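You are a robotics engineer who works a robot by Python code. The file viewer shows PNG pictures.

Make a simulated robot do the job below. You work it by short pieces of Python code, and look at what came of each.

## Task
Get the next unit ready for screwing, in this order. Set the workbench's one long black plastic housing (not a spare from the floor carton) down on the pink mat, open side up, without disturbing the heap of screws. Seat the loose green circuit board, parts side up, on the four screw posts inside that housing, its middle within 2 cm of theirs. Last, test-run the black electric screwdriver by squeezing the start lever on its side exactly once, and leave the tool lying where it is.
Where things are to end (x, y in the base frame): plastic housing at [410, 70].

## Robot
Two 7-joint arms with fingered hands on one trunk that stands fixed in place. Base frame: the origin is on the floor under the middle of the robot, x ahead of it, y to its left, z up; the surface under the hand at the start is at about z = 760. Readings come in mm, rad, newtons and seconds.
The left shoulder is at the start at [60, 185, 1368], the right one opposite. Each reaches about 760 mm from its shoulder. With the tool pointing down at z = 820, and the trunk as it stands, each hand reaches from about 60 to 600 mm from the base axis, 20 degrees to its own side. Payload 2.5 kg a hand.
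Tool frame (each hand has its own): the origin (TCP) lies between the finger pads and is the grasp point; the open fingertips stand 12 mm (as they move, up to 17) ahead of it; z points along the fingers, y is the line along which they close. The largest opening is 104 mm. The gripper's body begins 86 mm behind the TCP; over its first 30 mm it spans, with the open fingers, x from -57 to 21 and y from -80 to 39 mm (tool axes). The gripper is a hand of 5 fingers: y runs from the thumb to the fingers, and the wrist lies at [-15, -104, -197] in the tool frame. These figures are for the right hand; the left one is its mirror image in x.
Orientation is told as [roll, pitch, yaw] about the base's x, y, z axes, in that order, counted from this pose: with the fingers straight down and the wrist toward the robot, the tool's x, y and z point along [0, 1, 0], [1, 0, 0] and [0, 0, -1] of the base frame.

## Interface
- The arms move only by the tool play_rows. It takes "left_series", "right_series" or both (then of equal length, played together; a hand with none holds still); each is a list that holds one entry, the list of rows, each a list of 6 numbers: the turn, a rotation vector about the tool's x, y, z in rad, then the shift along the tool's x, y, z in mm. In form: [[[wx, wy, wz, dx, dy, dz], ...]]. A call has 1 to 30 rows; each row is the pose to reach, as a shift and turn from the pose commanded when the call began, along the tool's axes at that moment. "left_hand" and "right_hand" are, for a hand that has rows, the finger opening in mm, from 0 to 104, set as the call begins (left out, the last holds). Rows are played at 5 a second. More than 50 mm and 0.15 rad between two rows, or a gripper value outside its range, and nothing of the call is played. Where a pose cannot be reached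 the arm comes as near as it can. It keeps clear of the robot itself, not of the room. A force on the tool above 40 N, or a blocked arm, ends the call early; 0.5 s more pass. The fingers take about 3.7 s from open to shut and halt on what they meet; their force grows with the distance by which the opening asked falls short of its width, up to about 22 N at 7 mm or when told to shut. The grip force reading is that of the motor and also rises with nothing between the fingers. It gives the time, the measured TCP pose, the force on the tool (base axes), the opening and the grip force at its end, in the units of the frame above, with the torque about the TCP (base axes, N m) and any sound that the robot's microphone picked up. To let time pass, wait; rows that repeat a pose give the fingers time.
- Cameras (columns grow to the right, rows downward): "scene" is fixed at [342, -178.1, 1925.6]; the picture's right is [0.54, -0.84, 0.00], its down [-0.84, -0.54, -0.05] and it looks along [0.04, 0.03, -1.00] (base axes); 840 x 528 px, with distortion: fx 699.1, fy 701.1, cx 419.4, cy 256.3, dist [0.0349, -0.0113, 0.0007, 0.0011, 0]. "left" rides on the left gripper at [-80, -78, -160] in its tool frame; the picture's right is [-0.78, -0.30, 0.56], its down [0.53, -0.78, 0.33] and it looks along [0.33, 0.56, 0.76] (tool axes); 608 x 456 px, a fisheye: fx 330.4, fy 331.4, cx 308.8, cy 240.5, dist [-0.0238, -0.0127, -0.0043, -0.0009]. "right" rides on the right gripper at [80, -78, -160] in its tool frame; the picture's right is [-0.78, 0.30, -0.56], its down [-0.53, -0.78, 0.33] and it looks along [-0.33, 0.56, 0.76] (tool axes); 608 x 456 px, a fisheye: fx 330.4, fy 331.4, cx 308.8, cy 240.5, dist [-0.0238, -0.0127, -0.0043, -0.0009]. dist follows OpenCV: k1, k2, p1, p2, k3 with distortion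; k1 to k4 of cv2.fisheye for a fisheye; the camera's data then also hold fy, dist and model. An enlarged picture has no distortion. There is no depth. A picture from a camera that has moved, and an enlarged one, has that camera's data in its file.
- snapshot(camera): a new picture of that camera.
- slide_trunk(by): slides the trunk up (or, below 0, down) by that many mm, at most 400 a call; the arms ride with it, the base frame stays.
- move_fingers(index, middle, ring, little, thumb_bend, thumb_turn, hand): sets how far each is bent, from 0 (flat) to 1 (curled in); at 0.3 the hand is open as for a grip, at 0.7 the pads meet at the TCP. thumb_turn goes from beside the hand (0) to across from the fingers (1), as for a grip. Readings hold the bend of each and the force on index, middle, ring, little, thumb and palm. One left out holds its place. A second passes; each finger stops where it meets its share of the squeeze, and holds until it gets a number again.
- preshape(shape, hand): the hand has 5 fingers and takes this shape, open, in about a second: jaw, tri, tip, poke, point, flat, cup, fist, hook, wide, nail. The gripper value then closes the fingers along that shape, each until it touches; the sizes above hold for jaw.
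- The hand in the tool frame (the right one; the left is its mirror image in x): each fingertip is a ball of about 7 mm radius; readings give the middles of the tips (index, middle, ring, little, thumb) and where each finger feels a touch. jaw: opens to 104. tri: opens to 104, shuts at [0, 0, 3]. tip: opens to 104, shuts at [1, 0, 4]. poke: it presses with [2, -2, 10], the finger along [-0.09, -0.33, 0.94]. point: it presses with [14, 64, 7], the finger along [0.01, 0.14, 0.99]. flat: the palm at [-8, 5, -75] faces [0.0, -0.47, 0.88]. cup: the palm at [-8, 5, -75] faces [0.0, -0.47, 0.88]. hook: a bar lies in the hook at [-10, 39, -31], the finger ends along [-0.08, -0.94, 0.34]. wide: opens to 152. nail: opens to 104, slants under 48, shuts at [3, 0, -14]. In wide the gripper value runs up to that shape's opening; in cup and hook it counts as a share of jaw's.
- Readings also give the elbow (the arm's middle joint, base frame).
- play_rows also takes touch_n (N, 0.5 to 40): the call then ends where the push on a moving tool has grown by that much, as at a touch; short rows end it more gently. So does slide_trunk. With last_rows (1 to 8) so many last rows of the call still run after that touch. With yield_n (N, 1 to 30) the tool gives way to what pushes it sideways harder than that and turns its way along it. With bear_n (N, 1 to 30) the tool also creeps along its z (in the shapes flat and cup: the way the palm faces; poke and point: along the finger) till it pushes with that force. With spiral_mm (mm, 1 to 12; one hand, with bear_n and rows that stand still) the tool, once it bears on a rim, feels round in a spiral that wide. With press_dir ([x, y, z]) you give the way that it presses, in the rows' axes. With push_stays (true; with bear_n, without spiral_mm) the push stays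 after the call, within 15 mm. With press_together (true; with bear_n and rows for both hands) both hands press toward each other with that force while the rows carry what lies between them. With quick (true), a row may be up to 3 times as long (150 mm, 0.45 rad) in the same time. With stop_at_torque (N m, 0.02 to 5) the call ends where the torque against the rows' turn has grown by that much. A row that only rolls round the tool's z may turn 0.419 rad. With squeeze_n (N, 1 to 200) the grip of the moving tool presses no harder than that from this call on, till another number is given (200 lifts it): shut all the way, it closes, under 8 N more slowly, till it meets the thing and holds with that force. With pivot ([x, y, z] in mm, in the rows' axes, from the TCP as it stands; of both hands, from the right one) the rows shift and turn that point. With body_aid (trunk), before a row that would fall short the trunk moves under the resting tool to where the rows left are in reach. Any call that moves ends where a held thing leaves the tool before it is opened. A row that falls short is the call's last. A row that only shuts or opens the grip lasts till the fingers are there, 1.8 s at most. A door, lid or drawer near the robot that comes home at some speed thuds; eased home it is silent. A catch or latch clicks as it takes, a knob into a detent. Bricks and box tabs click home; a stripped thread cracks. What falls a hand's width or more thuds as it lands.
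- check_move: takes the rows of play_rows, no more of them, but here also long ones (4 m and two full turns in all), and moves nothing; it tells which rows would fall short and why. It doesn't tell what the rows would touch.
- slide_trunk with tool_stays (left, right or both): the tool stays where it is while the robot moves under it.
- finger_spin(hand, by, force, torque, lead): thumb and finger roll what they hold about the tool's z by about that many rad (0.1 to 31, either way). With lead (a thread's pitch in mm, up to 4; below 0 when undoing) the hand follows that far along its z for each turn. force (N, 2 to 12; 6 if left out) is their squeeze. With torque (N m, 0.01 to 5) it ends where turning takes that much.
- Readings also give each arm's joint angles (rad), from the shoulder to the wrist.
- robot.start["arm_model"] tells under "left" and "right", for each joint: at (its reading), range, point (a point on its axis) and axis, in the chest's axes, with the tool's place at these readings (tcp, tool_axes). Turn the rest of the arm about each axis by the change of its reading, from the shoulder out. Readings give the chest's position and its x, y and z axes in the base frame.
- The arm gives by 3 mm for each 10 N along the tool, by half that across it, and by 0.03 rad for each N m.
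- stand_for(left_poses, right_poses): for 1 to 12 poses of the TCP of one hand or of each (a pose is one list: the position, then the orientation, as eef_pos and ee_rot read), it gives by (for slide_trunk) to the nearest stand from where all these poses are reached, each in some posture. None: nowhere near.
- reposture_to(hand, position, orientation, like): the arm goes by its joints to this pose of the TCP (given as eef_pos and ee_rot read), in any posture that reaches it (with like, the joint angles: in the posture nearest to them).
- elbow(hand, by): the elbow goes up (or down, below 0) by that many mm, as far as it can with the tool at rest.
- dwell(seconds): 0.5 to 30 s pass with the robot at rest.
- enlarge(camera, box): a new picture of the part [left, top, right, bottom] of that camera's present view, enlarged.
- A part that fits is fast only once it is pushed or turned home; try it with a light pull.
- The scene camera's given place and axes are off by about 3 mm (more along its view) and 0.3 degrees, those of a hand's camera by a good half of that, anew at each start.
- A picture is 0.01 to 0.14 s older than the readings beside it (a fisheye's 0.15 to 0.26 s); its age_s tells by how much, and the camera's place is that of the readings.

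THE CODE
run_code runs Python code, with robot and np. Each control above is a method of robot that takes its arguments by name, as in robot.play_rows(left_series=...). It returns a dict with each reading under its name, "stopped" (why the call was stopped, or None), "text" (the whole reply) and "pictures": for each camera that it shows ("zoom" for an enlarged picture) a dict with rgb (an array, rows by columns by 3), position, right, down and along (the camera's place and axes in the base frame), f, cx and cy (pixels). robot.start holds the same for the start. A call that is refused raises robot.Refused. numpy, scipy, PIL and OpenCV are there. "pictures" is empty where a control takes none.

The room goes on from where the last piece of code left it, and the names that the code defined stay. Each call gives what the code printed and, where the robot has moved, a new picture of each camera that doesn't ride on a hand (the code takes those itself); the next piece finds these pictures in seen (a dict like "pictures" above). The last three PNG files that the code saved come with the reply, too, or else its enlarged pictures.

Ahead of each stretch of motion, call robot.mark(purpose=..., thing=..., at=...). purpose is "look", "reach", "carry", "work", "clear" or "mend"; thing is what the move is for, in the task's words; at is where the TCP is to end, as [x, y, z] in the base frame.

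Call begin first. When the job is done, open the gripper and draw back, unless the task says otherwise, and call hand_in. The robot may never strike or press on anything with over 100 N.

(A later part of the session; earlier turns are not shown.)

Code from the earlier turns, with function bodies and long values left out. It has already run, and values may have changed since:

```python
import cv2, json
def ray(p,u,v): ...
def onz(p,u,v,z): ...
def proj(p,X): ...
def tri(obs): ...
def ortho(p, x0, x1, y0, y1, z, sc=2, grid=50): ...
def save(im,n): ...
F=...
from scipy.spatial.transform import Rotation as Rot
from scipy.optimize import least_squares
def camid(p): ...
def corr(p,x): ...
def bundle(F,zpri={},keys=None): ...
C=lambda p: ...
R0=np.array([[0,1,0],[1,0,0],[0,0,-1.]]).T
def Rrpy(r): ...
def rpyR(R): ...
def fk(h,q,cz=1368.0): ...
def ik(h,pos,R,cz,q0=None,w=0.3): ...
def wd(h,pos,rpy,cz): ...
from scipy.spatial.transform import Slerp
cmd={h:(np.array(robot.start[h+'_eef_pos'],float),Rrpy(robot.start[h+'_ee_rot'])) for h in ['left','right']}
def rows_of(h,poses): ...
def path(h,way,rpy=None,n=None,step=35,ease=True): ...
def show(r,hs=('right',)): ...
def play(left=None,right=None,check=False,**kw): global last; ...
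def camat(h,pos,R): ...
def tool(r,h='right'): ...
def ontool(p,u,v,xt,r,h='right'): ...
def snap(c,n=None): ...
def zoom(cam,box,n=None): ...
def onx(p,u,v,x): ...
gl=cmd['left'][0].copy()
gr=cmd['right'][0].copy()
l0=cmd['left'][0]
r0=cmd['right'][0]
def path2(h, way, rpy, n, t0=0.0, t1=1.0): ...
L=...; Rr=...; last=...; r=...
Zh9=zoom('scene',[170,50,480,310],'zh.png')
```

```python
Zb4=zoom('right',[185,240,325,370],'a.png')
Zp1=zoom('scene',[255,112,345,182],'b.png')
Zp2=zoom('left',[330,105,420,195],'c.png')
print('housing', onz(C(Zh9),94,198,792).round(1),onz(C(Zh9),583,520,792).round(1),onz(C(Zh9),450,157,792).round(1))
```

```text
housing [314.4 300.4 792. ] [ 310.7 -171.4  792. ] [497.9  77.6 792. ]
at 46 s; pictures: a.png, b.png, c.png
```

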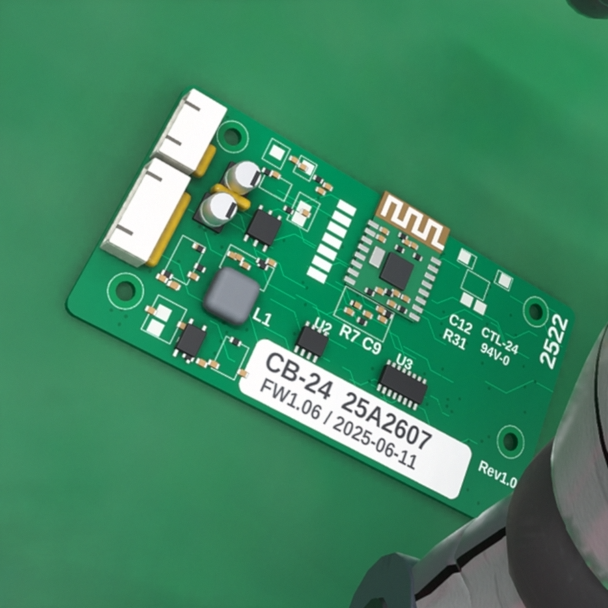

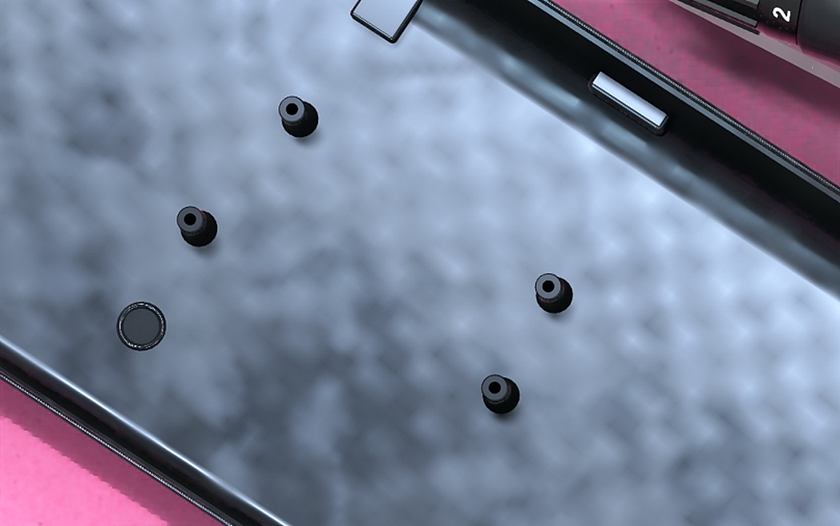

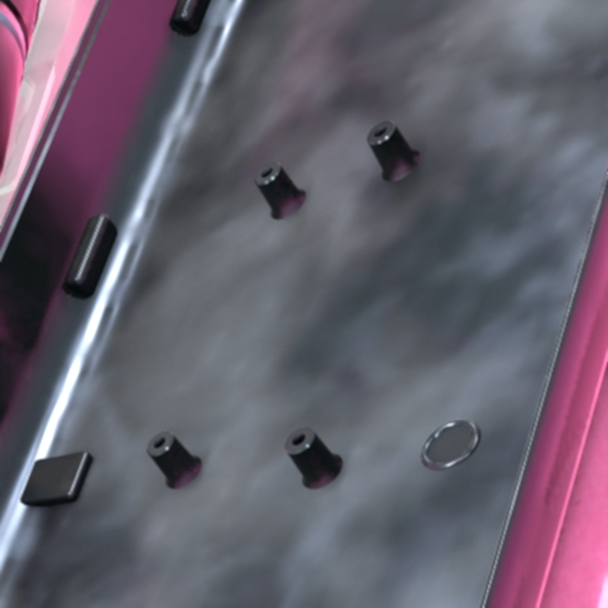

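```python
for k,uv in {'H1':(232,136),'H2':(125,291),'H3':(536,311),'H4':(511,441),'conn':(193,88)}.items(): F[k].append((Zb4,*uv))
F.update({'pA':[(Zp1,291.5,109),(Zp2,160,443)],'pB':[(Zp1,190,219),(Zp2,299,440)],'pC':[(Zp1,548,286),(Zp2,268,173)],'pD':[(Zp1,494.5,387),(Zp2,380,133)],'pej':[(Zp1,141.5,326),(Zp2,451,445)]})
for k in ['legL_out','legL_in','legR_in','legR_out']: F.pop(k,None)
cx,XX,s=bundle(F)
print(cx.reshape(3,6).round(4),s.cost)
for k in XX: print(k,XX[k],tri([(corr(p,cx),u,v) for p,u,v in F[k]])[1])
print([onz(C(Zb4),u,v,761.6).round(1) for u,v in [(232,136),(125,291),(536,311),(511,441),(100,330),(300,432),(450,507),(300,147),(520,275),(75,285),(570,330),(386,190),(449,229)]])
def fit2(A,B):
    A=np.array(A)[:,:2];B=np.array(B)[:,:2];a=A-A.mean(0);b=B-B.mean(0)
    th=np.arctan2((a[:,0]*b[:,1]-a[:,1]*b[:,0]).sum(),(a*b).sum());R=np.array([[np.cos(th),-np.sin(th)],[np.sin(th),np.cos(th)]])
    return th,A.mean(0),B.mean(0),(a@R.T-b).round(1)
print(fit2([XX[k] for k in['H1','H2','H3','H4']],[XX[k] for k in['pA','pB','pC','pD']]))
```

```text
[[ 3.5580e-01  6.0400e-02 -3.4081e+00  1.0000e-03  2.0000e-04 -3.2000e-03]
 [-1.5840e-01  8.9980e-01  4.2320e-01  0.0000e+00 -1.7000e-03  0.0000e+00]
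 [ 8.7850e-01 -1.4890e-01  1.5247e+00  2.6000e-03  2.9000e-03  2.2000e-03]] 13.1208131473723
ej1 [ 470.6 -218.1  763. ] [0.2, 0.2, 0.1]
ej2 [ 369.6 -201.5  761.7] [0.1, 0.1, 0.1]
A [ 448.6 -287.   770.6] [0.1, 0.2, 0.2]
B [ 415.6 -281.7  771.2] [0.0, 0.0]
C [ 446.5 -356.6  770.2] [0.1, 0.1]
D [ 421.5 -359.4  768.5] [0.1, 0.1]
tab [ 496.6 -289.8  790.6] [0.1, 0.2, 0.1]
sq [ 481.1 -289.2  764.5] [0.3, 0.4, 0.4]
ej3 [ 369.3 -574.9  762.4] [0.0, 0.0]
sd_screw [536.5  46.6 804.4] [0.1, 0.1, 0.0]
sd_screw2 [554.6  51.6 802.9] [0.2, 0.5, 0.4]
esd [595.   70.5 772.2] [0.0, 0.1, 0.1]
R [590.6 -98.9 807.3] [0.2, 0.2, 0.3]
lever_top_out [536.9 -31.1 797.2] [0.3, 0.6, 0.7]
lever_top_in [548.6 -30.1 798.3] [0.8, 0.2, 0.6]
lever_top_rear [ 564.7 -106.4  795.6] [0.2, 0.1, 0.2]
tray_c [538.4 -70.8 761.4] [0.1, 0.5, 0.6]
H1 [ 698.4 -125.3  761.1] [0.3, 0.2, 0.1, 0.1]
H2 [ 665.4 -121.3  760.8] [0.1, 0.1, 0.1, 0.1]
H3 [ 698.8 -194.7  761.3] [0.0, 0.1, 0.0, 0.1]
H4 [ 673.7 -198.3  760.9] [0.1, 0.2, 0.1, 0.2]
b_nl [ 658.6 -114.   759.8] [0.4, 0.3, 0.3]
b_nr [ 658.8 -204.   759.5] [0.1, 0.3, 0.3]
b_fr [ 703.4 -203.6  760.7] [0.2, 0.4, 0.3]
conn [ 700.3 -114.3  765.9] [0.1, 0.1, 0.0, 0.1]
pA [452.7 163.5 774.2] [0.0, 0.0]
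pB [420.  168.8 774.2] [0.0, 0.0]
pC [450.4  94.1 774. ] [0.0, 0.0]
pD [425.3  91.7 774. ] [0.1, 0.1]
pej [394.7 167.4 764.9] [0.0, 0.0]
[array([ 698.2, -125.1,  761.6]), array([ 665.1, -121.1,  761.6]), array([ 698.7, -194.6,  761.6]), array([ 673.6, -198.2,  761.6]), array([ 657.8, -120.5,  761.6]), array([ 657.7, -158.7,  761.6]), array([ 657.9, -190.4,  761.6]), array([ 703.1, -137.2,  761.6]), array([ 703.6, -188.7,  761.6]), array([ 662.3, -113.6,  761.6]), array([ 698.9, -203.2,  761.6]), array([ 704.5, -155.9,  761.6]), array([ 704.3, -170.9,  761.6])]
(np.float64(-0.039407520459601185), array([ 684.075, -159.9  ]), array([437.1  , 129.525]), array([[ 0.1,  0. ],
       [-0. ,  0. ],
       [ 0. ,  0.1],
       [-0.1, -0.1]]))
at 46 s; pictures: none, as the robot has not moved
```

```python
robot.mark(purpose='reach',thing='green circuit board',at=[680.5,-158,770])
r=play(right=path('right',[[681.5,-156.5,779]],n=9),right_hand=54)
Zb5=zoom('right',[170,200,370,400],'a.png')
Zb6=zoom('left',[265,40,345,115],'b.png')
```

```text
t 47.6 stopped: None chest [0.2, 0.3, 1043.8]
{'eef_pos': [681.7, -155.1, 778.0], 'ee_rot': [0.001, 0.001, -0.002], 'ft_force': [0.5, 0.0, 0.1], 'torque': [0.0, -0.01, -0.02], 'width': 54.0, 'finger_force': 0.0, 'shape': 'nail', 'bend': [0.55, 0.93, 0.95, 0.96, 0.38, 1.0], 'finger forces': [0.0, 0.1, 0.1, 0.1, 0.0, 0.0], 'fingertips': [[-0.1, 33.8, -10.4], [-9.0, -4.5, -46.9], [-24.4, -8.0, -54.6], [-36.6, -8.0, -61.8], [0.4, -34.6, -9.8]], 'joint angles': [1.246, 0.14, -0.703, 0.52, 0.564, -1.012, 0.237], 'elbow': [319.7, -208.7, 973.4]}
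right joints allow a turn about the tool's z of [0.349, -0.175]
at 48 s; pictures: scene, a.png, b.png
```

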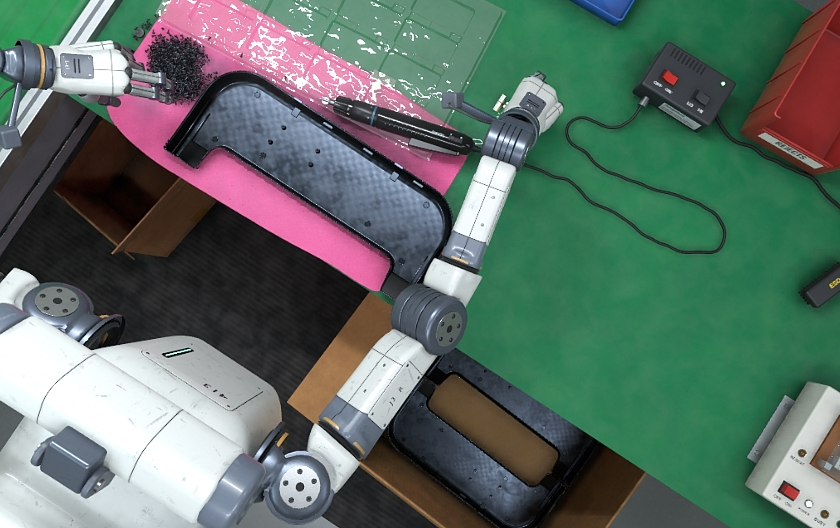

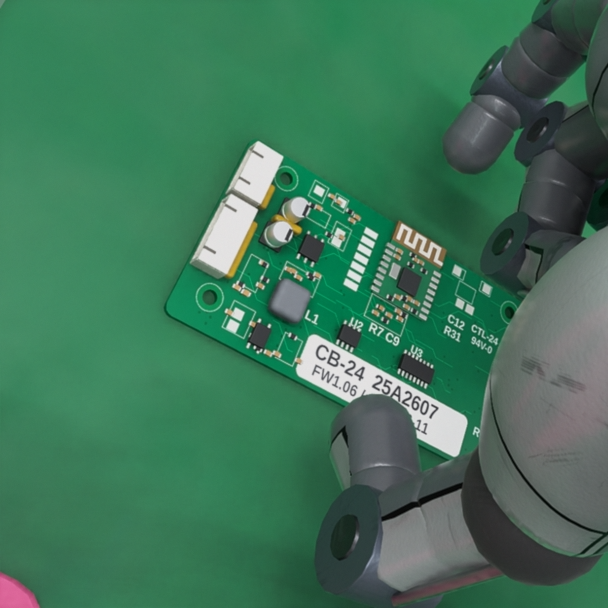

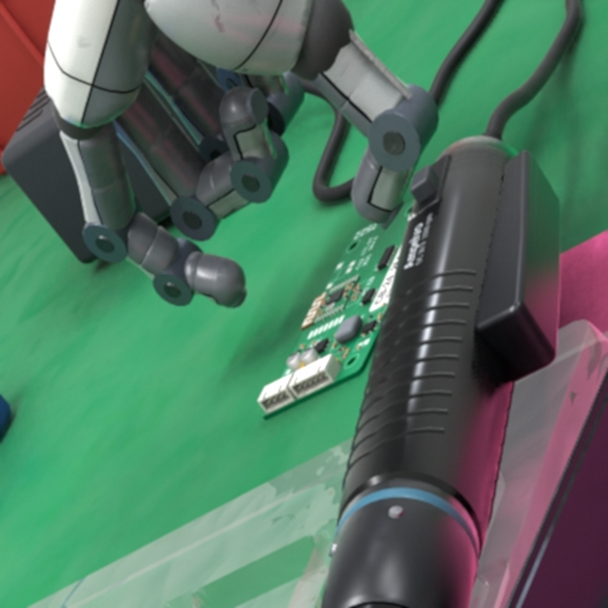

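```python
print([onz(C(Zb5),u,v,761.6).round(1) for u,v in [(286,178),(210,297),(200,331),(280,371),(340,189),(480,269)]])
print('idx',ontool(C(Zb5),469,147,0,last),'th',ontool(C(Zb5),374,432,0.4,last))
t,R=tool(last)
print(proj(C(Zb5),[t+R@np.array(last['right_fingertips'][i]) for i in (0,4)]),proj(C(Zb6),[t+R@np.array(last['right_fingertips'][i]) for i in (0,4)]))
print(proj(C(Zb6),[XX['conn'],XX['H2']]))
play(right=[([681,-158,765],R0),([681,-158,753],R0)],check=True)
```

```text
[array([ 698.2, -126.7,  761.6]), array([ 665.3, -122.8,  761.6]), array([ 658.1, -124. ,  761.6]), array([ 658.4, -143.6,  761.6]), array([ 703.2, -140. ,  761.6]), array([ 704.9, -183.9,  761.6])]
idx [  0.   33.4 -11.2] th [  0.4 -33.6 -12.3]
[[467.59248457 147.07559895]
 [365.39572297 437.84902722]] [[226.63926064 275.02107658]
 [378.56655717 192.11594363]]
[[257.30540367 400.54509862]
 [351.48917957 360.29172838]]
every row is in reach
right fingertips at the last pose, as now bent (base frame): [[715.0, -158.0, 762.0], [677.0, -167.0, 799.0], [673.0, -183.0, 807.0], [673.0, -194.0, 814.0], [646.0, -158.0, 762.0]]
at 48 s; pictures: scene
```

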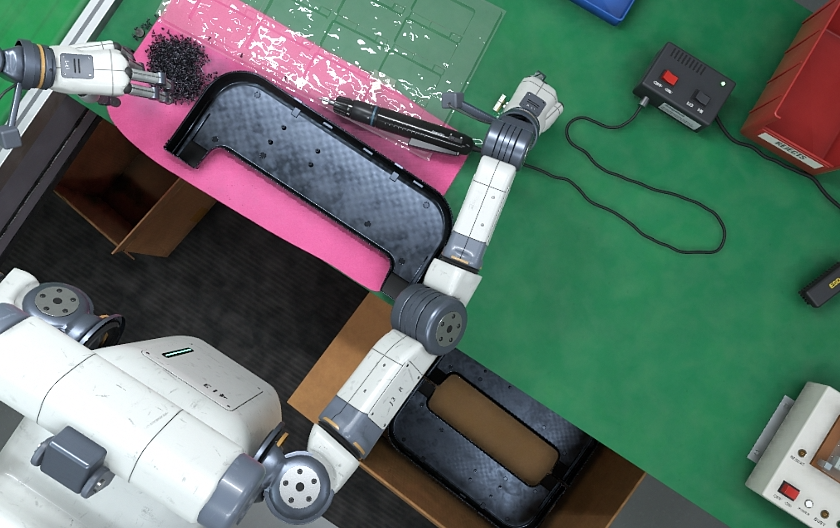

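```python
robot.mark(purpose='reach',thing='green circuit board',at=[681,-159,757])
r=play(right=path('right',[[681.3,-159.8,762]],n=4))
r=play(right=[cmd['right']]*4,bear_n=3)
Zb7=zoom('right',[170,200,370,400],'a.png')
```

```text
t 48.7 stopped: None chest [0.2, 0.3, 1043.8]
{'eef_pos': [681.4, -160.4, 761.7], 'ee_rot': [0.001, 0.001, -0.004], 'ft_force': [0.3, 0.2, -0.2], 'torque': [0.04, -0.01, 0.01], 'width': 54.0, 'finger_force': 0.0, 'shape': 'nail', 'bend': [0.55, 0.93, 0.95, 0.96, 0.38, 1.0], 'finger forces': [0.1, 0.1, 0.0, 0.1, 0.0, 0.1], 'fingertips': [[-0.1, 33.8, -10.4], [-9.0, -4.5, -46.9], [-24.4, -8.0, -54.6], [-36.6, -8.0, -61.8], [0.4, -34.6, -9.8]], 'joint angles': [1.23, 0.131, -0.7, 0.478, 0.564, -0.963, 0.222], 'elbow': [320.2, -208.2, 969.7]}
right joints allow a turn about the tool's z of [0.349, -0.175]
t 49.9 stopped: None chest [-0.1, 0.3, 1043.8]
{'eef_pos': [681.0, -159.5, 759.2], 'ee_rot': [0.001, 0.001, -0.002], 'ft_force': [-1.3, -0.8, 2.5], 'mean force': [-0.07, -0.07, 0.95], 'torque': [0.0, 0.03, 0.02], 'width': 54.0, 'finger_force': 0.1, 'shape': 'nail', 'bend': [0.55, 0.93, 0.95, 0.96, 0.38, 1.0], 'finger forces': [0.9, 0.1, 0.0, 0.0, 2.1, 0.0], 'fingertips': [[-0.1, 33.8, -10.4], [-9.0, -4.5, -46.9], [-24.4, -8.0, -54.6], [-36.6, -8.0, -61.8], [0.4, -34.6, -9.8]], 'touch': [[3.5, 32.9, -1.0], None, None, None, [-4.1, -31.9, -1.0]], 'joint angles': [1.23, 0.126, -0.698, 0.459, 0.565, -0.949, 0.213], 'elbow': [321.8, -208.1, 966.7]}
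right joints allow a turn about the tool's z of [0.349, -0.175]
at 50 s; pictures: scene, a.png
```

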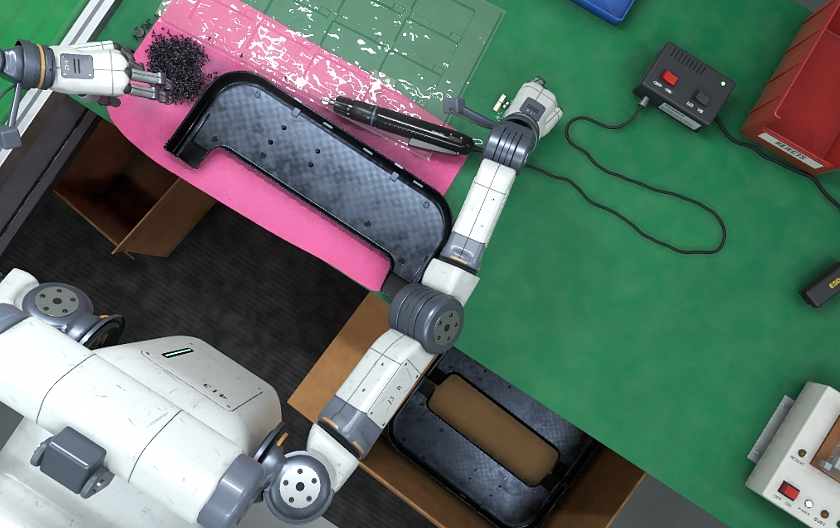

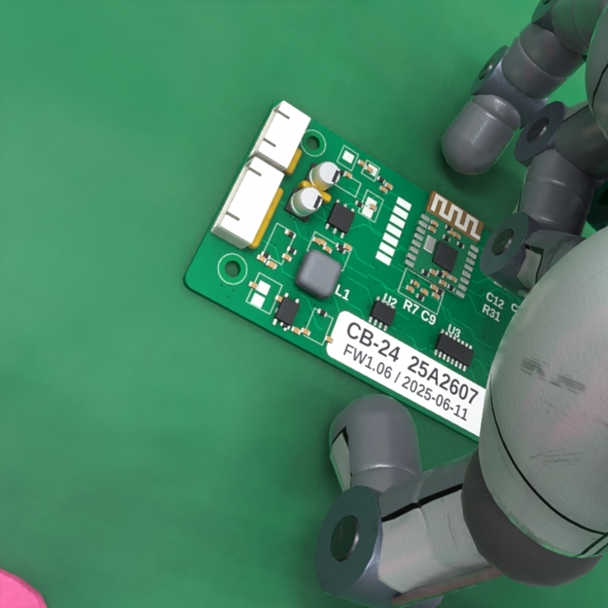

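```python
r=play(right=[cmd['right']]*8,right_hand=0,squeeze_n=5,bear_n=3)
Zb8=zoom('right',[170,200,370,400],'a.png')
Zb9=zoom('left',[265,45,345,120],'b.png')
```

```text
t 54.0 stopped: None chest [0.0, 0.3, 1043.8]
{'eef_pos': [682.2, -159.1, 754.4], 'ee_rot': [0.001, -0.001, -0.002], 'ft_force': [0.0, -0.9, 3.5], 'mean force': [0.08, -0.41, 2.38], 'torque': [0.01, -0.01, 0.0], 'width': 0.0, 'finger_force': 4.6, 'shape': 'nail', 'bend': [0.77, 0.98, 1.0, 1.0, 0.5, 1.0], 'finger forces': [0.1, 0.1, 0.0, 0.0, 0.1, 0.0], 'fingertips': [[4.3, 3.7, -15.0], [-8.1, -3.3, -54.9], [-24.7, -6.0, -62.6], [-37.1, -6.9, -68.2], [3.2, -8.4, -14.9]], 'joint angles': [1.232, 0.117, -0.696, 0.429, 0.567, -0.927, 0.204], 'elbow': [317.3, -206.0, 969.2]}
right joints allow a turn about the tool's z of [0.349, -0.175]
at 54 s; pictures: scene, a.png, b.png
```

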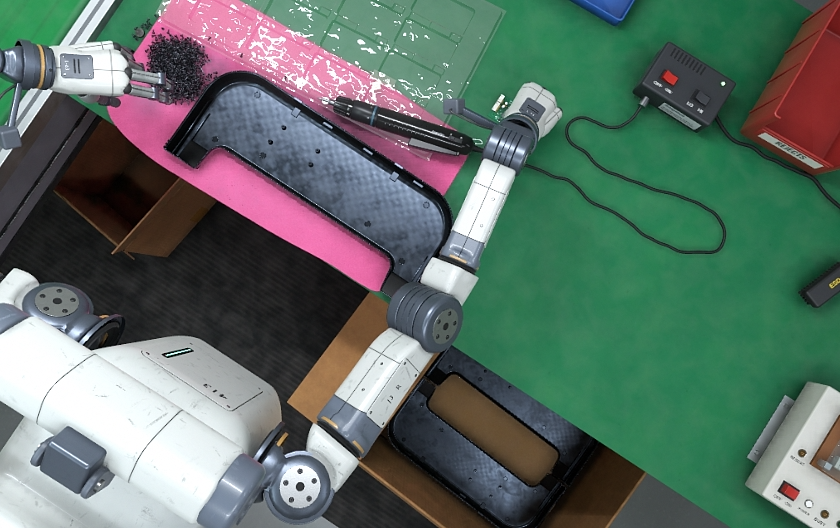

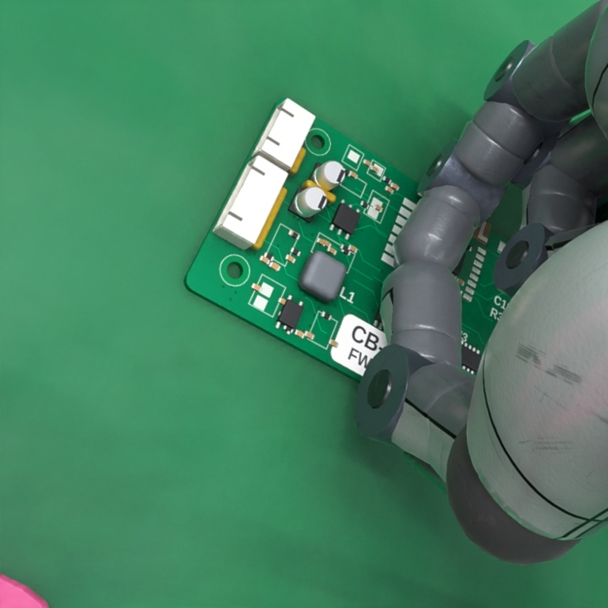

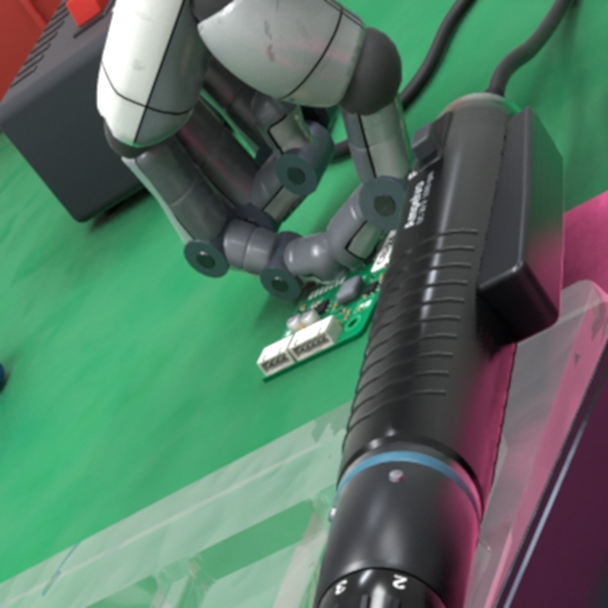

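```python
robot.mark(purpose='mend',thing='green circuit board',at=[681,-160,756])
r=play(right=path('right',[[681.6,-159.5,761]],n=2))
r=play(right=[cmd['right']]*4,right_hand=46)
Zb8=zoom('right',[170,200,370,400],'a.png')
Zb9=zoom('left',[265,45,345,120],'b.png')
```

```text
t 54.9 stopped: None chest [0.2, 0.3, 1043.8]
{'eef_pos': [680.4, -159.1, 758.7], 'ee_rot': [0.001, 0.001, -0.004], 'ft_force': [0.8, -0.4, -0.5], 'torque': [-0.02, 0.03, 0.01], 'width': 0.0, 'finger_force': 2.8, 'shape': 'nail', 'bend': [0.77, 1.0, 1.0, 1.0, 0.5, 1.0], 'finger forces': [0.0, 0.1, 0.0, 0.0, 0.0, 0.0], 'fingertips': [[5.1, 3.0, -14.4], [-7.5, -3.1, -57.5], [-25.1, -4.9, -64.0], [-35.3, -6.2, -69.4], [2.9, -7.8, -14.7]], 'joint angles': [1.22, 0.136, -0.698, 0.489, 0.56, -0.963, 0.223], 'elbow': [316.0, -208.8, 966.1]}
right joints allow a turn about the tool's z of [0.349, -0.175]
t 56.6 stopped: None chest [0.2, 0.3, 1043.8]
{'eef_pos': [680.5, -159.3, 758.9], 'ee_rot': [0.001, 0.001, -0.004], 'ft_force': [0.0, 0.0, 0.3], 'mean force': [-0.07, 0.0, 0.0], 'torque': [-0.04, -0.01, -0.01], 'width': 45.3, 'finger_force': 0.1, 'shape': 'nail', 'bend': [0.61, 0.93, 0.95, 0.96, 0.4, 1.0], 'finger forces': [0.1, 0.0, 0.0, 0.0, 0.0, 0.1], 'fingertips': [[1.4, 29.7, -13.4], [-7.9, -4.8, -46.9], [-24.4, -6.7, -55.1], [-36.9, -8.1, -62.0], [0.5, -29.4, -16.2]], 'joint angles': [1.22, 0.136, -0.698, 0.489, 0.562, -0.963, 0.223], 'elbow': [316.0, -208.8, 966.1]}
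right joints allow a turn about the tool's z of [0.349, -0.175]
at 57 s; pictures: scene, a.png, b.png
```

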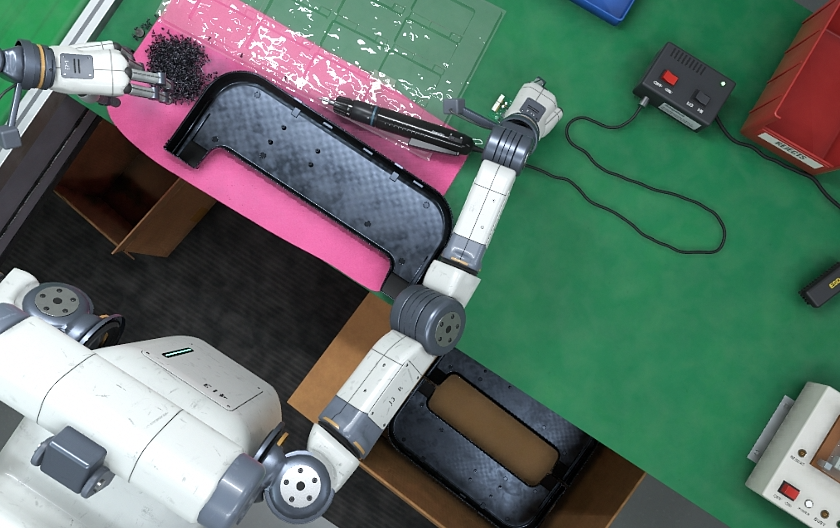

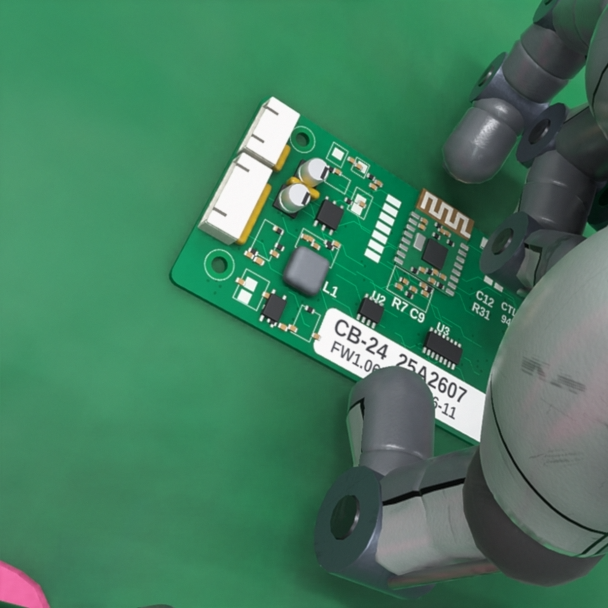

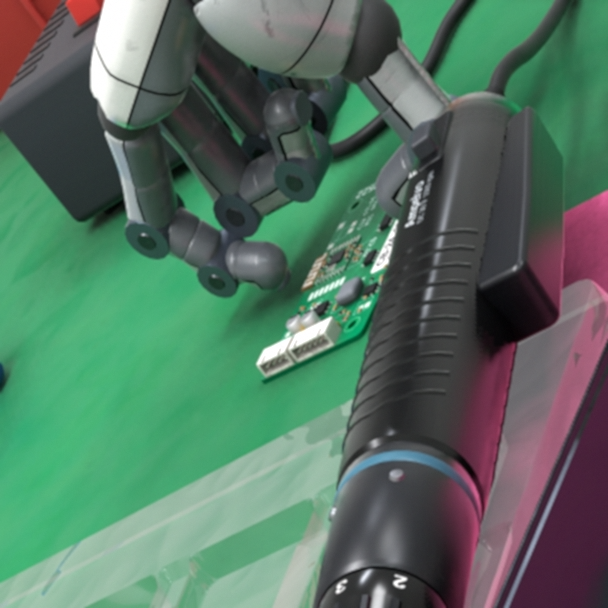

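```python
t,R=tool(last)
print([(R.T@(onz(C(Zb8),u,v,761.6)-t)).round(1) for u,v in [(302,139),(219,265),(200,299),(300,351),(370,156),(400,174)]])
print('idx',ontool(C(Zb8),471,157,1,last),'th',ontool(C(Zb8),392,405,0.5,last))
```

```text
[array([34.6, 13.6, -2.7]), array([ 38.6, -19.2,  -2.6]), array([ 38.9, -26.6,  -2.6]), array([ 16.7, -26.3,  -2.7]), array([18.9, 19.3, -2.7]), array([10.6, 19.6, -2.7])]
idx [  1.   26.3 -14.4] th [  0.5 -31.  -14.9]
at 57 s; pictures: none, as the robot has not moved
```

```python
p=cmd['right'][0]
r=play(right=[(p+[-0.8,0,-1.5],R0),(p+[-1,0,-3],R0)]+[(p+[-1,0,-3.5],R0)]*5,bear_n=4)
Zb8=zoom('right',[170,200,370,400],'a.png')
Zb9=zoom('left',[265,45,345,120],'b.png')
```

```text
t 58.2 stopped: None chest [-1.5, 0.4, 1044.0]
{'eef_pos': [680.0, -160.5, 754.1], 'ee_rot': [0.001, -0.001, -0.002], 'ft_force': [-0.1, -1.3, 4.5], 'mean force': [-0.58, -0.47, 4.72], 'torque': [-0.01, 0.02, 0.04], 'width': 45.2, 'finger_force': 0.1, 'shape': 'nail', 'bend': [0.62, 0.93, 0.95, 0.96, 0.4, 1.0], 'finger forces': [2.2, 0.0, 0.1, 0.0, 2.2, 0.0], 'fingertips': [[1.4, 29.7, -13.4], [-7.9, -4.8, -46.9], [-24.4, -6.7, -55.1], [-36.9, -8.1, -62.0], [0.9, -31.3, -14.7]], 'touch': [[4.9, 26.4, -6.5], None, None, None, [-1.6, -24.0, -6.3]], 'joint angles': [1.215, 0.131, -0.696, 0.475, 0.559, -0.942, 0.22], 'elbow': [317.4, -209.5, 963.9]}
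right joints allow a turn about the tool's z of [0.349, -0.175]
at 58 s; pictures: scene, a.png, b.png
```

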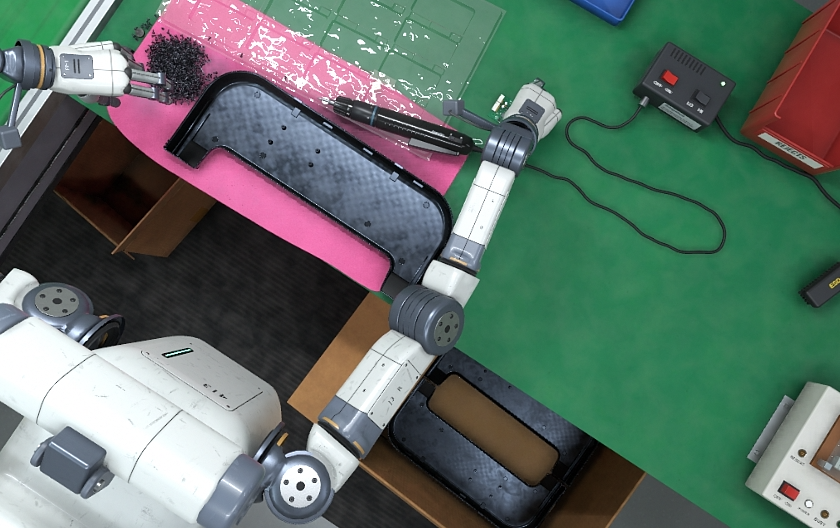

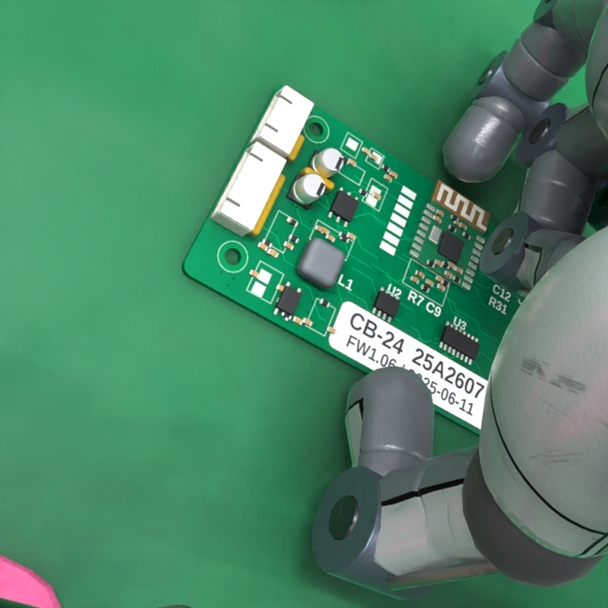

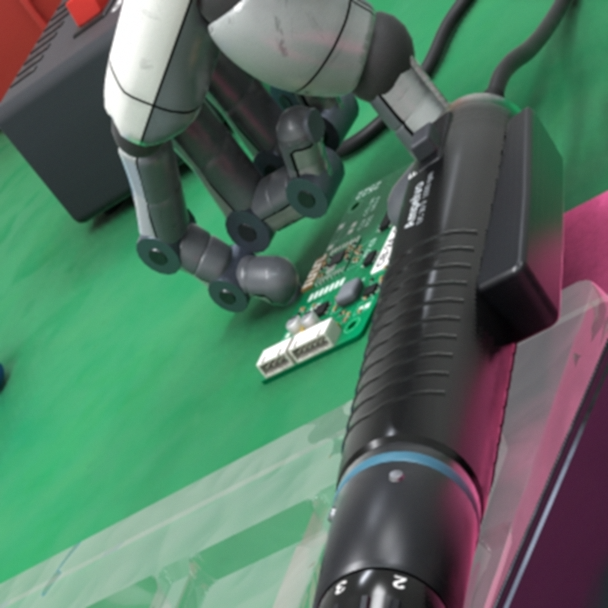

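```python
t,R=tool(last)
print([(R.T@(onz(C(Zb8),u,v,762)-t)).round(1) for u,v in [(316,129),(232,256),(200,284),(300,336),(390,148),(420,166)]])
print('idx',ontool(C(Zb8),470,155,1,last),'th',ontool(C(Zb8),390,406,0.5,last))
for i in range(3):
    s=robot.snapshot(camera='right');print(s.get('right_touch'),s.get('right_eef_pos'))
Zn1=zoom('right',[270,305,330,365],'a.png')
Zn2=zoom('right',[300,225,355,280],'b.png')
```

```text
[array([36.3, 15. , -7.8]), array([ 40.6, -17.8,  -7.9]), array([ 43.6, -25.3,  -7.9]), array([ 22.1, -25. ,  -7.9]), array([19.3, 21.1, -7.9]), array([11.1, 21.5, -7.9])]
idx [ 1.  30.4 -9.6] th [  0.5 -29.3 -10.2]
None None
None None
None None
at 58 s; pictures: a.png, b.png
```

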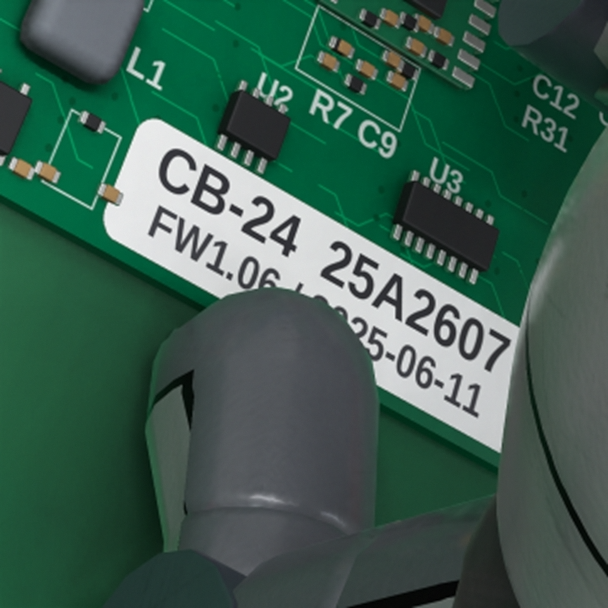

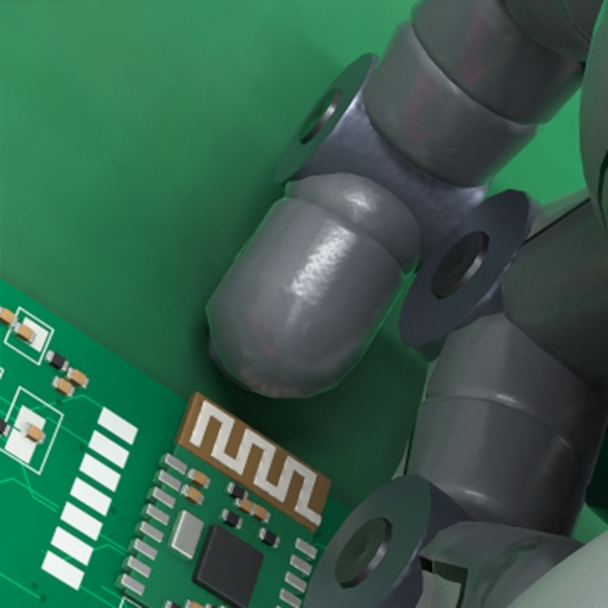

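```python
def intool(p):
    q=dict(p);c=camat('right',[0,0,0],np.eye(3))
    for k in('position','right','down','along'): q[k]=c[k]
    # an enlarged picture may be turned against the camera: carry that turn over
    return q
full=robot.snapshot(camera='right')['pictures']['right']
print({k:v for k,v in Zb8.items() if k!='rgb'});print({k:v for k,v in full.items() if k!='rgb'})
def intool(p,full):
    c=camat('right',[0,0,0],np.eye(3));A=lambda d:np.stack([d['right'],d['down'],d['along']],1)
    c['cam']=2;c=corr(c,cx)
    M=A(c)@np.linalg.inv(A(full))@A(p);q=dict(p);q['position']=c['position'];q['right'],q['down'],q['along']=M.T;return q
q=intool(Zb8,full)
print([onz(q,u,v,-8).round(1) for u,v in [(316,129),(232,256),(200,284),(300,336),(390,148),(420,166)]])
print(onz(q,470,155,-13.8).round(1),onz(q,390,406,-14.7).round(1),proj(q,[[1.4,29.7,-13.4],[0.9,-31.3,-14.7]]))
q1=intool(Zn1,full);q2=intool(Zn2,full)
print(onz(q1,264,398,-14.7).round(1),onz(q1,100,250,-8).round(1),onz(q1,440,434,-8).round(1),proj(q1,[[-1.6,-24,-6.3],[4,-24,-6.3]]))
print(onz(q2,283,322,-13.6).round(1),onz(q2,100,345,-8).round(1),proj(q2,[[4.9,26.4,-6.5]]))
```

```text
{'position': array([602.7, -79.7, 913.7]), 'right': array([ 0.2949, -0.7779,  0.5549]), 'down': array([-0.778 , -0.5326, -0.3331]), 'along': array([ 0.5547, -0.3336, -0.7623]), 'f': 865.7, 'cx': 429.9, 'cy': 114.3, 'age_s': 0.217, 'cam': 2}
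{'position': array([602.7, -79.7, 913.7]), 'right': array([ 0.2949, -0.7779,  0.5549]), 'down': array([-0.778 , -0.5326, -0.3331]), 'along': array([ 0.5547, -0.3336, -0.7623]), 'f': 330.4, 'cx': 308.8, 'cy': 240.5, 'fy': 331.4, 'dist': array([-0.0238, -0.0127, -0.0043, -0.0009]), 'model': 'fisheye', 'age_s': 0.217}
[array([35.3, 15.1, -8. ]), array([ 39.6, -17.9,  -8. ]), array([ 42.6, -25.4,  -8. ]), array([ 21. , -25.1,  -8. ]), array([18.2, 21.2, -8. ]), array([ 9.9, 21.6, -8. ])]
[  1.9  27.6 -13.8] [  1.7 -30.9 -14.7] [[473.20418234 149.61088958]
 [392.81526688 410.3007486 ]]
[  1.6 -31.2 -14.7] [ 14.6 -25.2  -8. ] [-17.7 -25.1  -8. ] [[269.33535501 333.49759699]
 [210.46141391 301.47903855]]
[  1.6  28.5 -13.6] [14.4 19.9 -8. ] [[199.66464978 346.1278943 ]]
at 58 s; pictures: none, as the robot has not moved
```

```python
robot.mark(purpose='reach',thing='green circuit board',at=[680,-160,754])
r=play(right=[cmd['right']]*6,right_hand=26,squeeze_n=5,bear_n=4)
Zb10=zoom('right',[170,200,370,400],'a.png')
Zb11=zoom('left',[265,45,345,120],'b.png')
```

```text
t 60.0 stopped: None chest [-1.3, 0.4, 1044.0]
{'eef_pos': [682.1, -159.2, 753.6], 'ee_rot': [0.002, -0.005, -0.004], 'ft_force': [2.1, -1.4, 3.7], 'mean force': [1.48, -0.93, 3.44], 'torque': [0.02, -0.07, -0.05], 'width': 40.5, 'finger_force': 5.6, 'shape': 'nail', 'bend': [0.65, 0.99, 1.0, 1.0, 0.43, 1.0], 'finger forces': [7.1, 0.1, 0.1, 0.1, 3.7, 0.1], 'fingertips': [[2.5, 26.9, -14.2], [-8.1, -3.7, -55.6], [-25.1, -6.3, -63.2], [-36.8, -7.0, -69.3], [1.5, -27.2, -15.0]], 'touch': [[1.3, 22.8, -7.0], None, None, None, [-1.9, -21.7, -7.4]], 'joint angles': [1.211, 0.133, -0.696, 0.478, 0.557, -0.939, 0.223], 'elbow': [317.4, -209.5, 963.9]}
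right joints allow a turn about the tool's z of [0.349, -0.175]
at 60 s; pictures: scene, a.png, b.png
```

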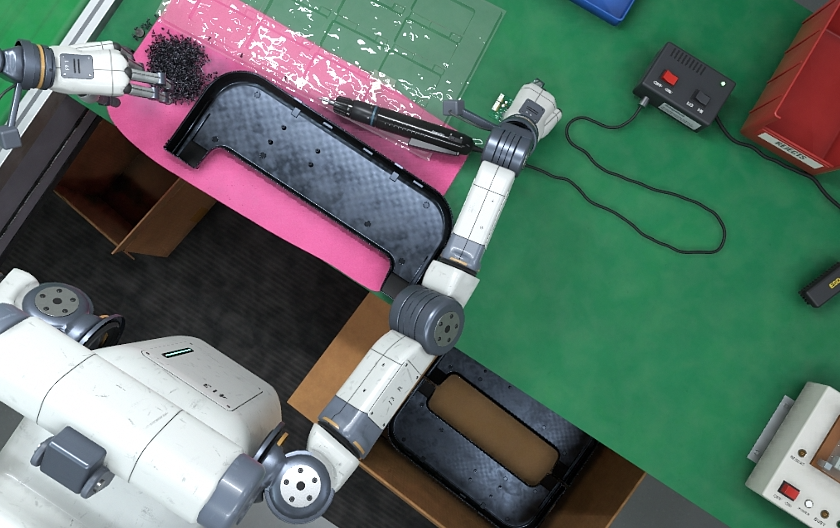

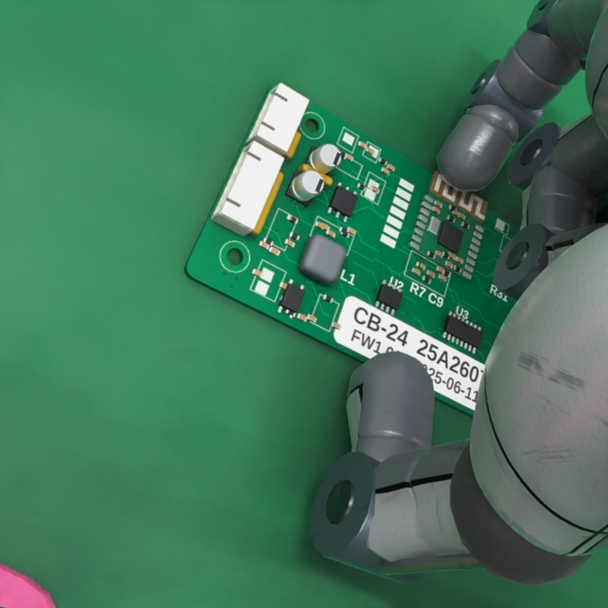

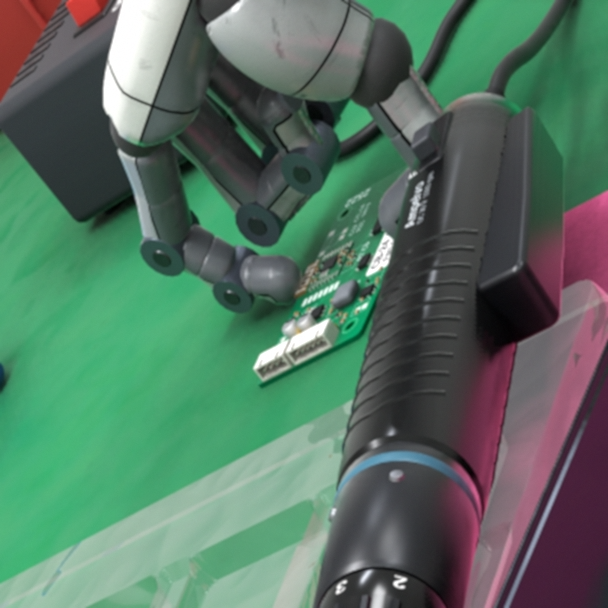

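```python
robot.mark(purpose='carry',thing='green circuit board',at=[434,130,770])
p=cmd['right'][0];Rc=cmd['right'][1]
r=play(right=[(p+[0,0,d],Rc) for d in (2,6,12,18,22)])
Zb12=zoom('right',[170,200,370,400],'a.png')
Zb13=zoom('left',[265,35,345,110],'b.png')
```

```text
t 61.5 stopped: None chest [-1.1, 0.4, 1044.0]
{'eef_pos': [679.9, -159.2, 772.0], 'ee_rot': [-0.001, 0.001, 0.004], 'ft_force': [-0.6, -0.6, 0.1], 'torque': [0.02, 0.02, 0.02], 'width': 40.0, 'finger_force': 5.0, 'shape': 'nail', 'bend': [0.64, 0.99, 1.0, 1.0, 0.43, 1.0], 'finger forces': [4.2, 0.0, 0.0, 0.0, 4.2, 0.1], 'fingertips': [[2.1, 27.1, -12.2], [-7.9, -2.7, -57.2], [-25.5, -5.1, -64.0], [-36.8, -5.9, -68.3], [1.5, -27.2, -15.0]], 'touch': [[-2.9, 22.8, -6.5], None, None, None, [-1.1, -22.0, -7.2]], 'joint angles': [1.225, 0.152, -0.691, 0.539, 0.559, -1.009, 0.227], 'elbow': [318.2, -211.7, 965.4]}
right joints allow a turn about the tool's z of [0.524, -0.175]
at 61 s; pictures: scene, a.png, b.png
```

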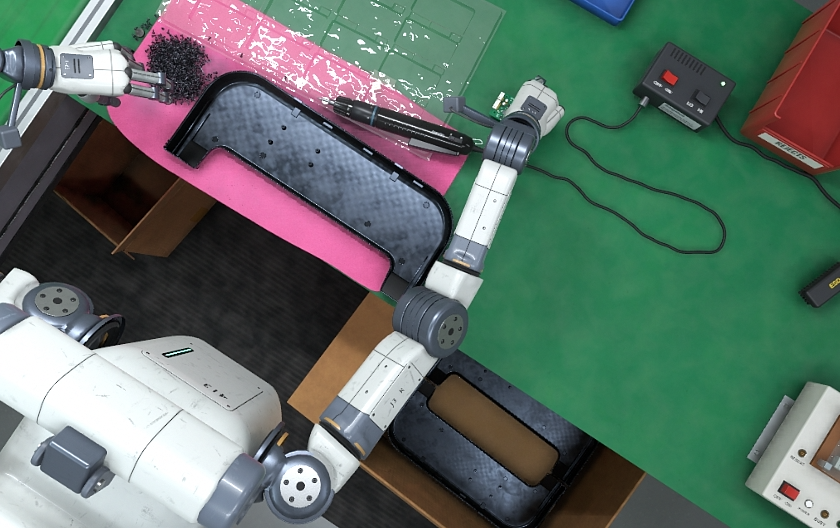

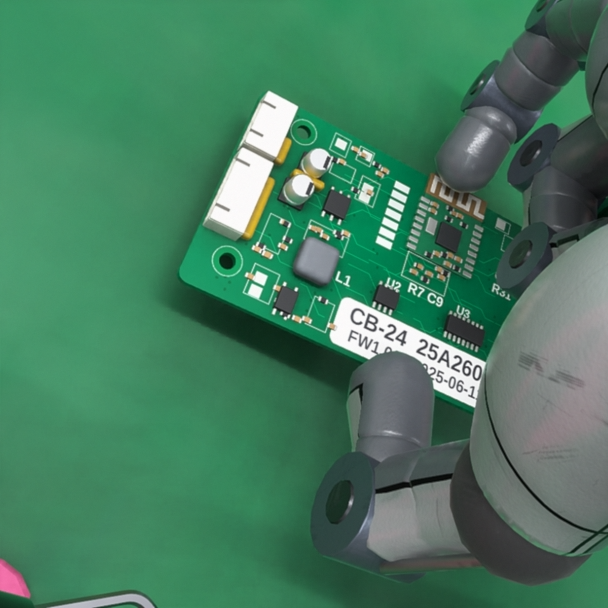

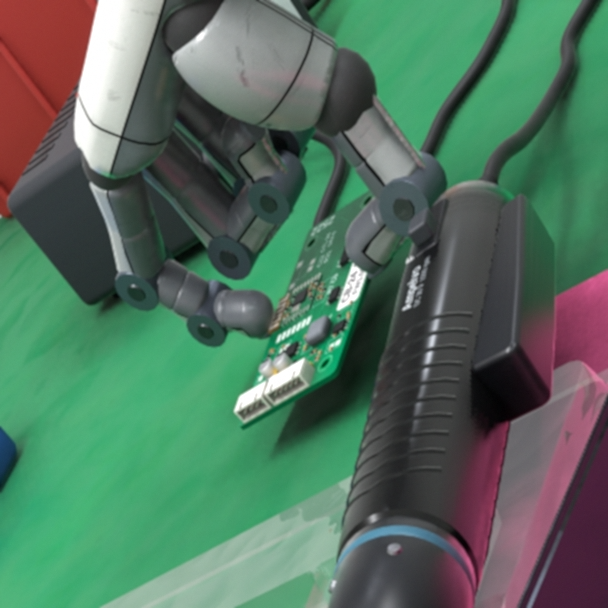

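```python
bpx={'H1':(232,136),'H2':(125,291),'H3':(536,311),'H4':(511,441),'pad1':(466,258),'pad0':(276,151),'r0':(346,208),'r1':(316,275)}
BM={k:onz(C(Zb4),*uv,761.6)-[680.6,-158.7,761.6] for k,uv in bpx.items()}
def pnp(obs,x0):
    def res(x):
        R=Rot.from_rotvec(x[3:]).as_matrix()
        return np.concatenate([proj(q,R@BM[k]+x[:3])[0]-uv for q,d in obs for k,uv in d.items()])
    s=least_squares(res,x0,x_scale=[1,1,1,.02,.02,.02]);return s.x,np.abs(s.fun).max()
t,R=tool(last)
x,e=pnp([(C(Zb12),{'H1':(303,132),'H2':(227,261),'pad1':(503,224),'pad0':(341,144),'r0':(402,187),'r1':(384,243)})],np.r_[t+[0,0,8],0,0,0])
print((x[:3]-t).round(1),x[3:].round(3),e)
x,e=pnp([(C(Zb13),{'H2':(325,363),'H3':(312,243),'r0':(278,337),'r1':(308,321)}),(C(Zb12),{'H1':(303,132),'H2':(227,261),'pad1':(503,224),'pad0':(341,144),'r0':(402,187),'r1':(384,243)})],np.r_[t+[0,0,8],0,0,0])
print((x[:3]-t).round(1),x[3:].round(3),e)
cmd['right']=tool(last)
Rr=path2('right',[[676,-155,812],[650,-128,842],[570,-35,850],[480,80,832],[440,124,808],[434,130,790]],[-.05,0,-.07],24,0.15,0.9)
play(right=Rr+[([434,130,764],Rr[-1][1])],check=True)
```

```text
[-0.4  1.2  7.4] [-0.112  0.019  0.041] 0.6919188822604667
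[0.2 1.1 6.6] [-0.099  0.022  0.042] 3.8398632918852513
every row is in reach
right fingertips at the last pose, as now bent (base frame): [[462.0, 130.0, 777.0], [431.0, 125.0, 822.0], [428.0, 108.0, 830.0], [426.0, 97.0, 835.0], [407.0, 134.0, 779.0]]
at 61 s; pictures: scene
```

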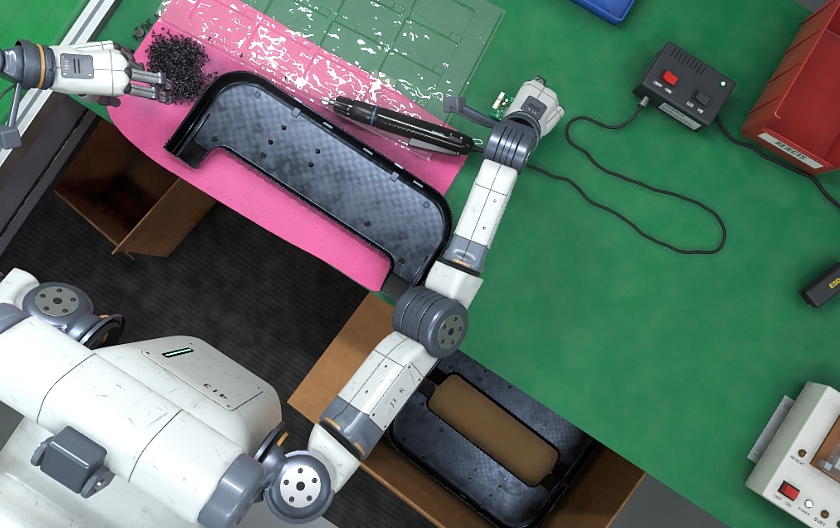

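```python
Zb14=zoom('right',[170,200,370,400],'a.png')
def track(a,b,uv,w=14,s=40):
    A=cv2.cvtColor(a['rgb'],cv2.COLOR_RGB2GRAY);B=cv2.cvtColor(b['rgb'],cv2.COLOR_RGB2GRAY);u,v=int(round(uv[0])),int(round(uv[1]))
    m=cv2.matchTemplate(B[v-w-s:v+w+s+1,u-w-s:u+w+s+1],A[v-w:v+w+1,u-w:u+w+1],cv2.TM_CCOEFF_NORMED);_,mx,_,(i,j)=cv2.minMaxLoc(m)
    return (uv[0]+i-s,uv[1]+j-s),round(mx,2)
o12={'H1':(303,132),'H2':(227,261),'pad1':(503,224),'pad0':(341,144),'r0':(402,187),'r1':(384,243)}
print({k:track(Zb12,Zb14,uv) for k,uv in o12.items()})
```

```text
{'H1': ((303, 132), 1.0), 'H2': ((227, 261), 1.0), 'pad1': ((503, 224), 1.0), 'pad0': ((341, 144), 1.0), 'r0': ((402, 187), 1.0), 'r1': ((384, 243), 1.0)}
at 61 s; pictures: a.png
```

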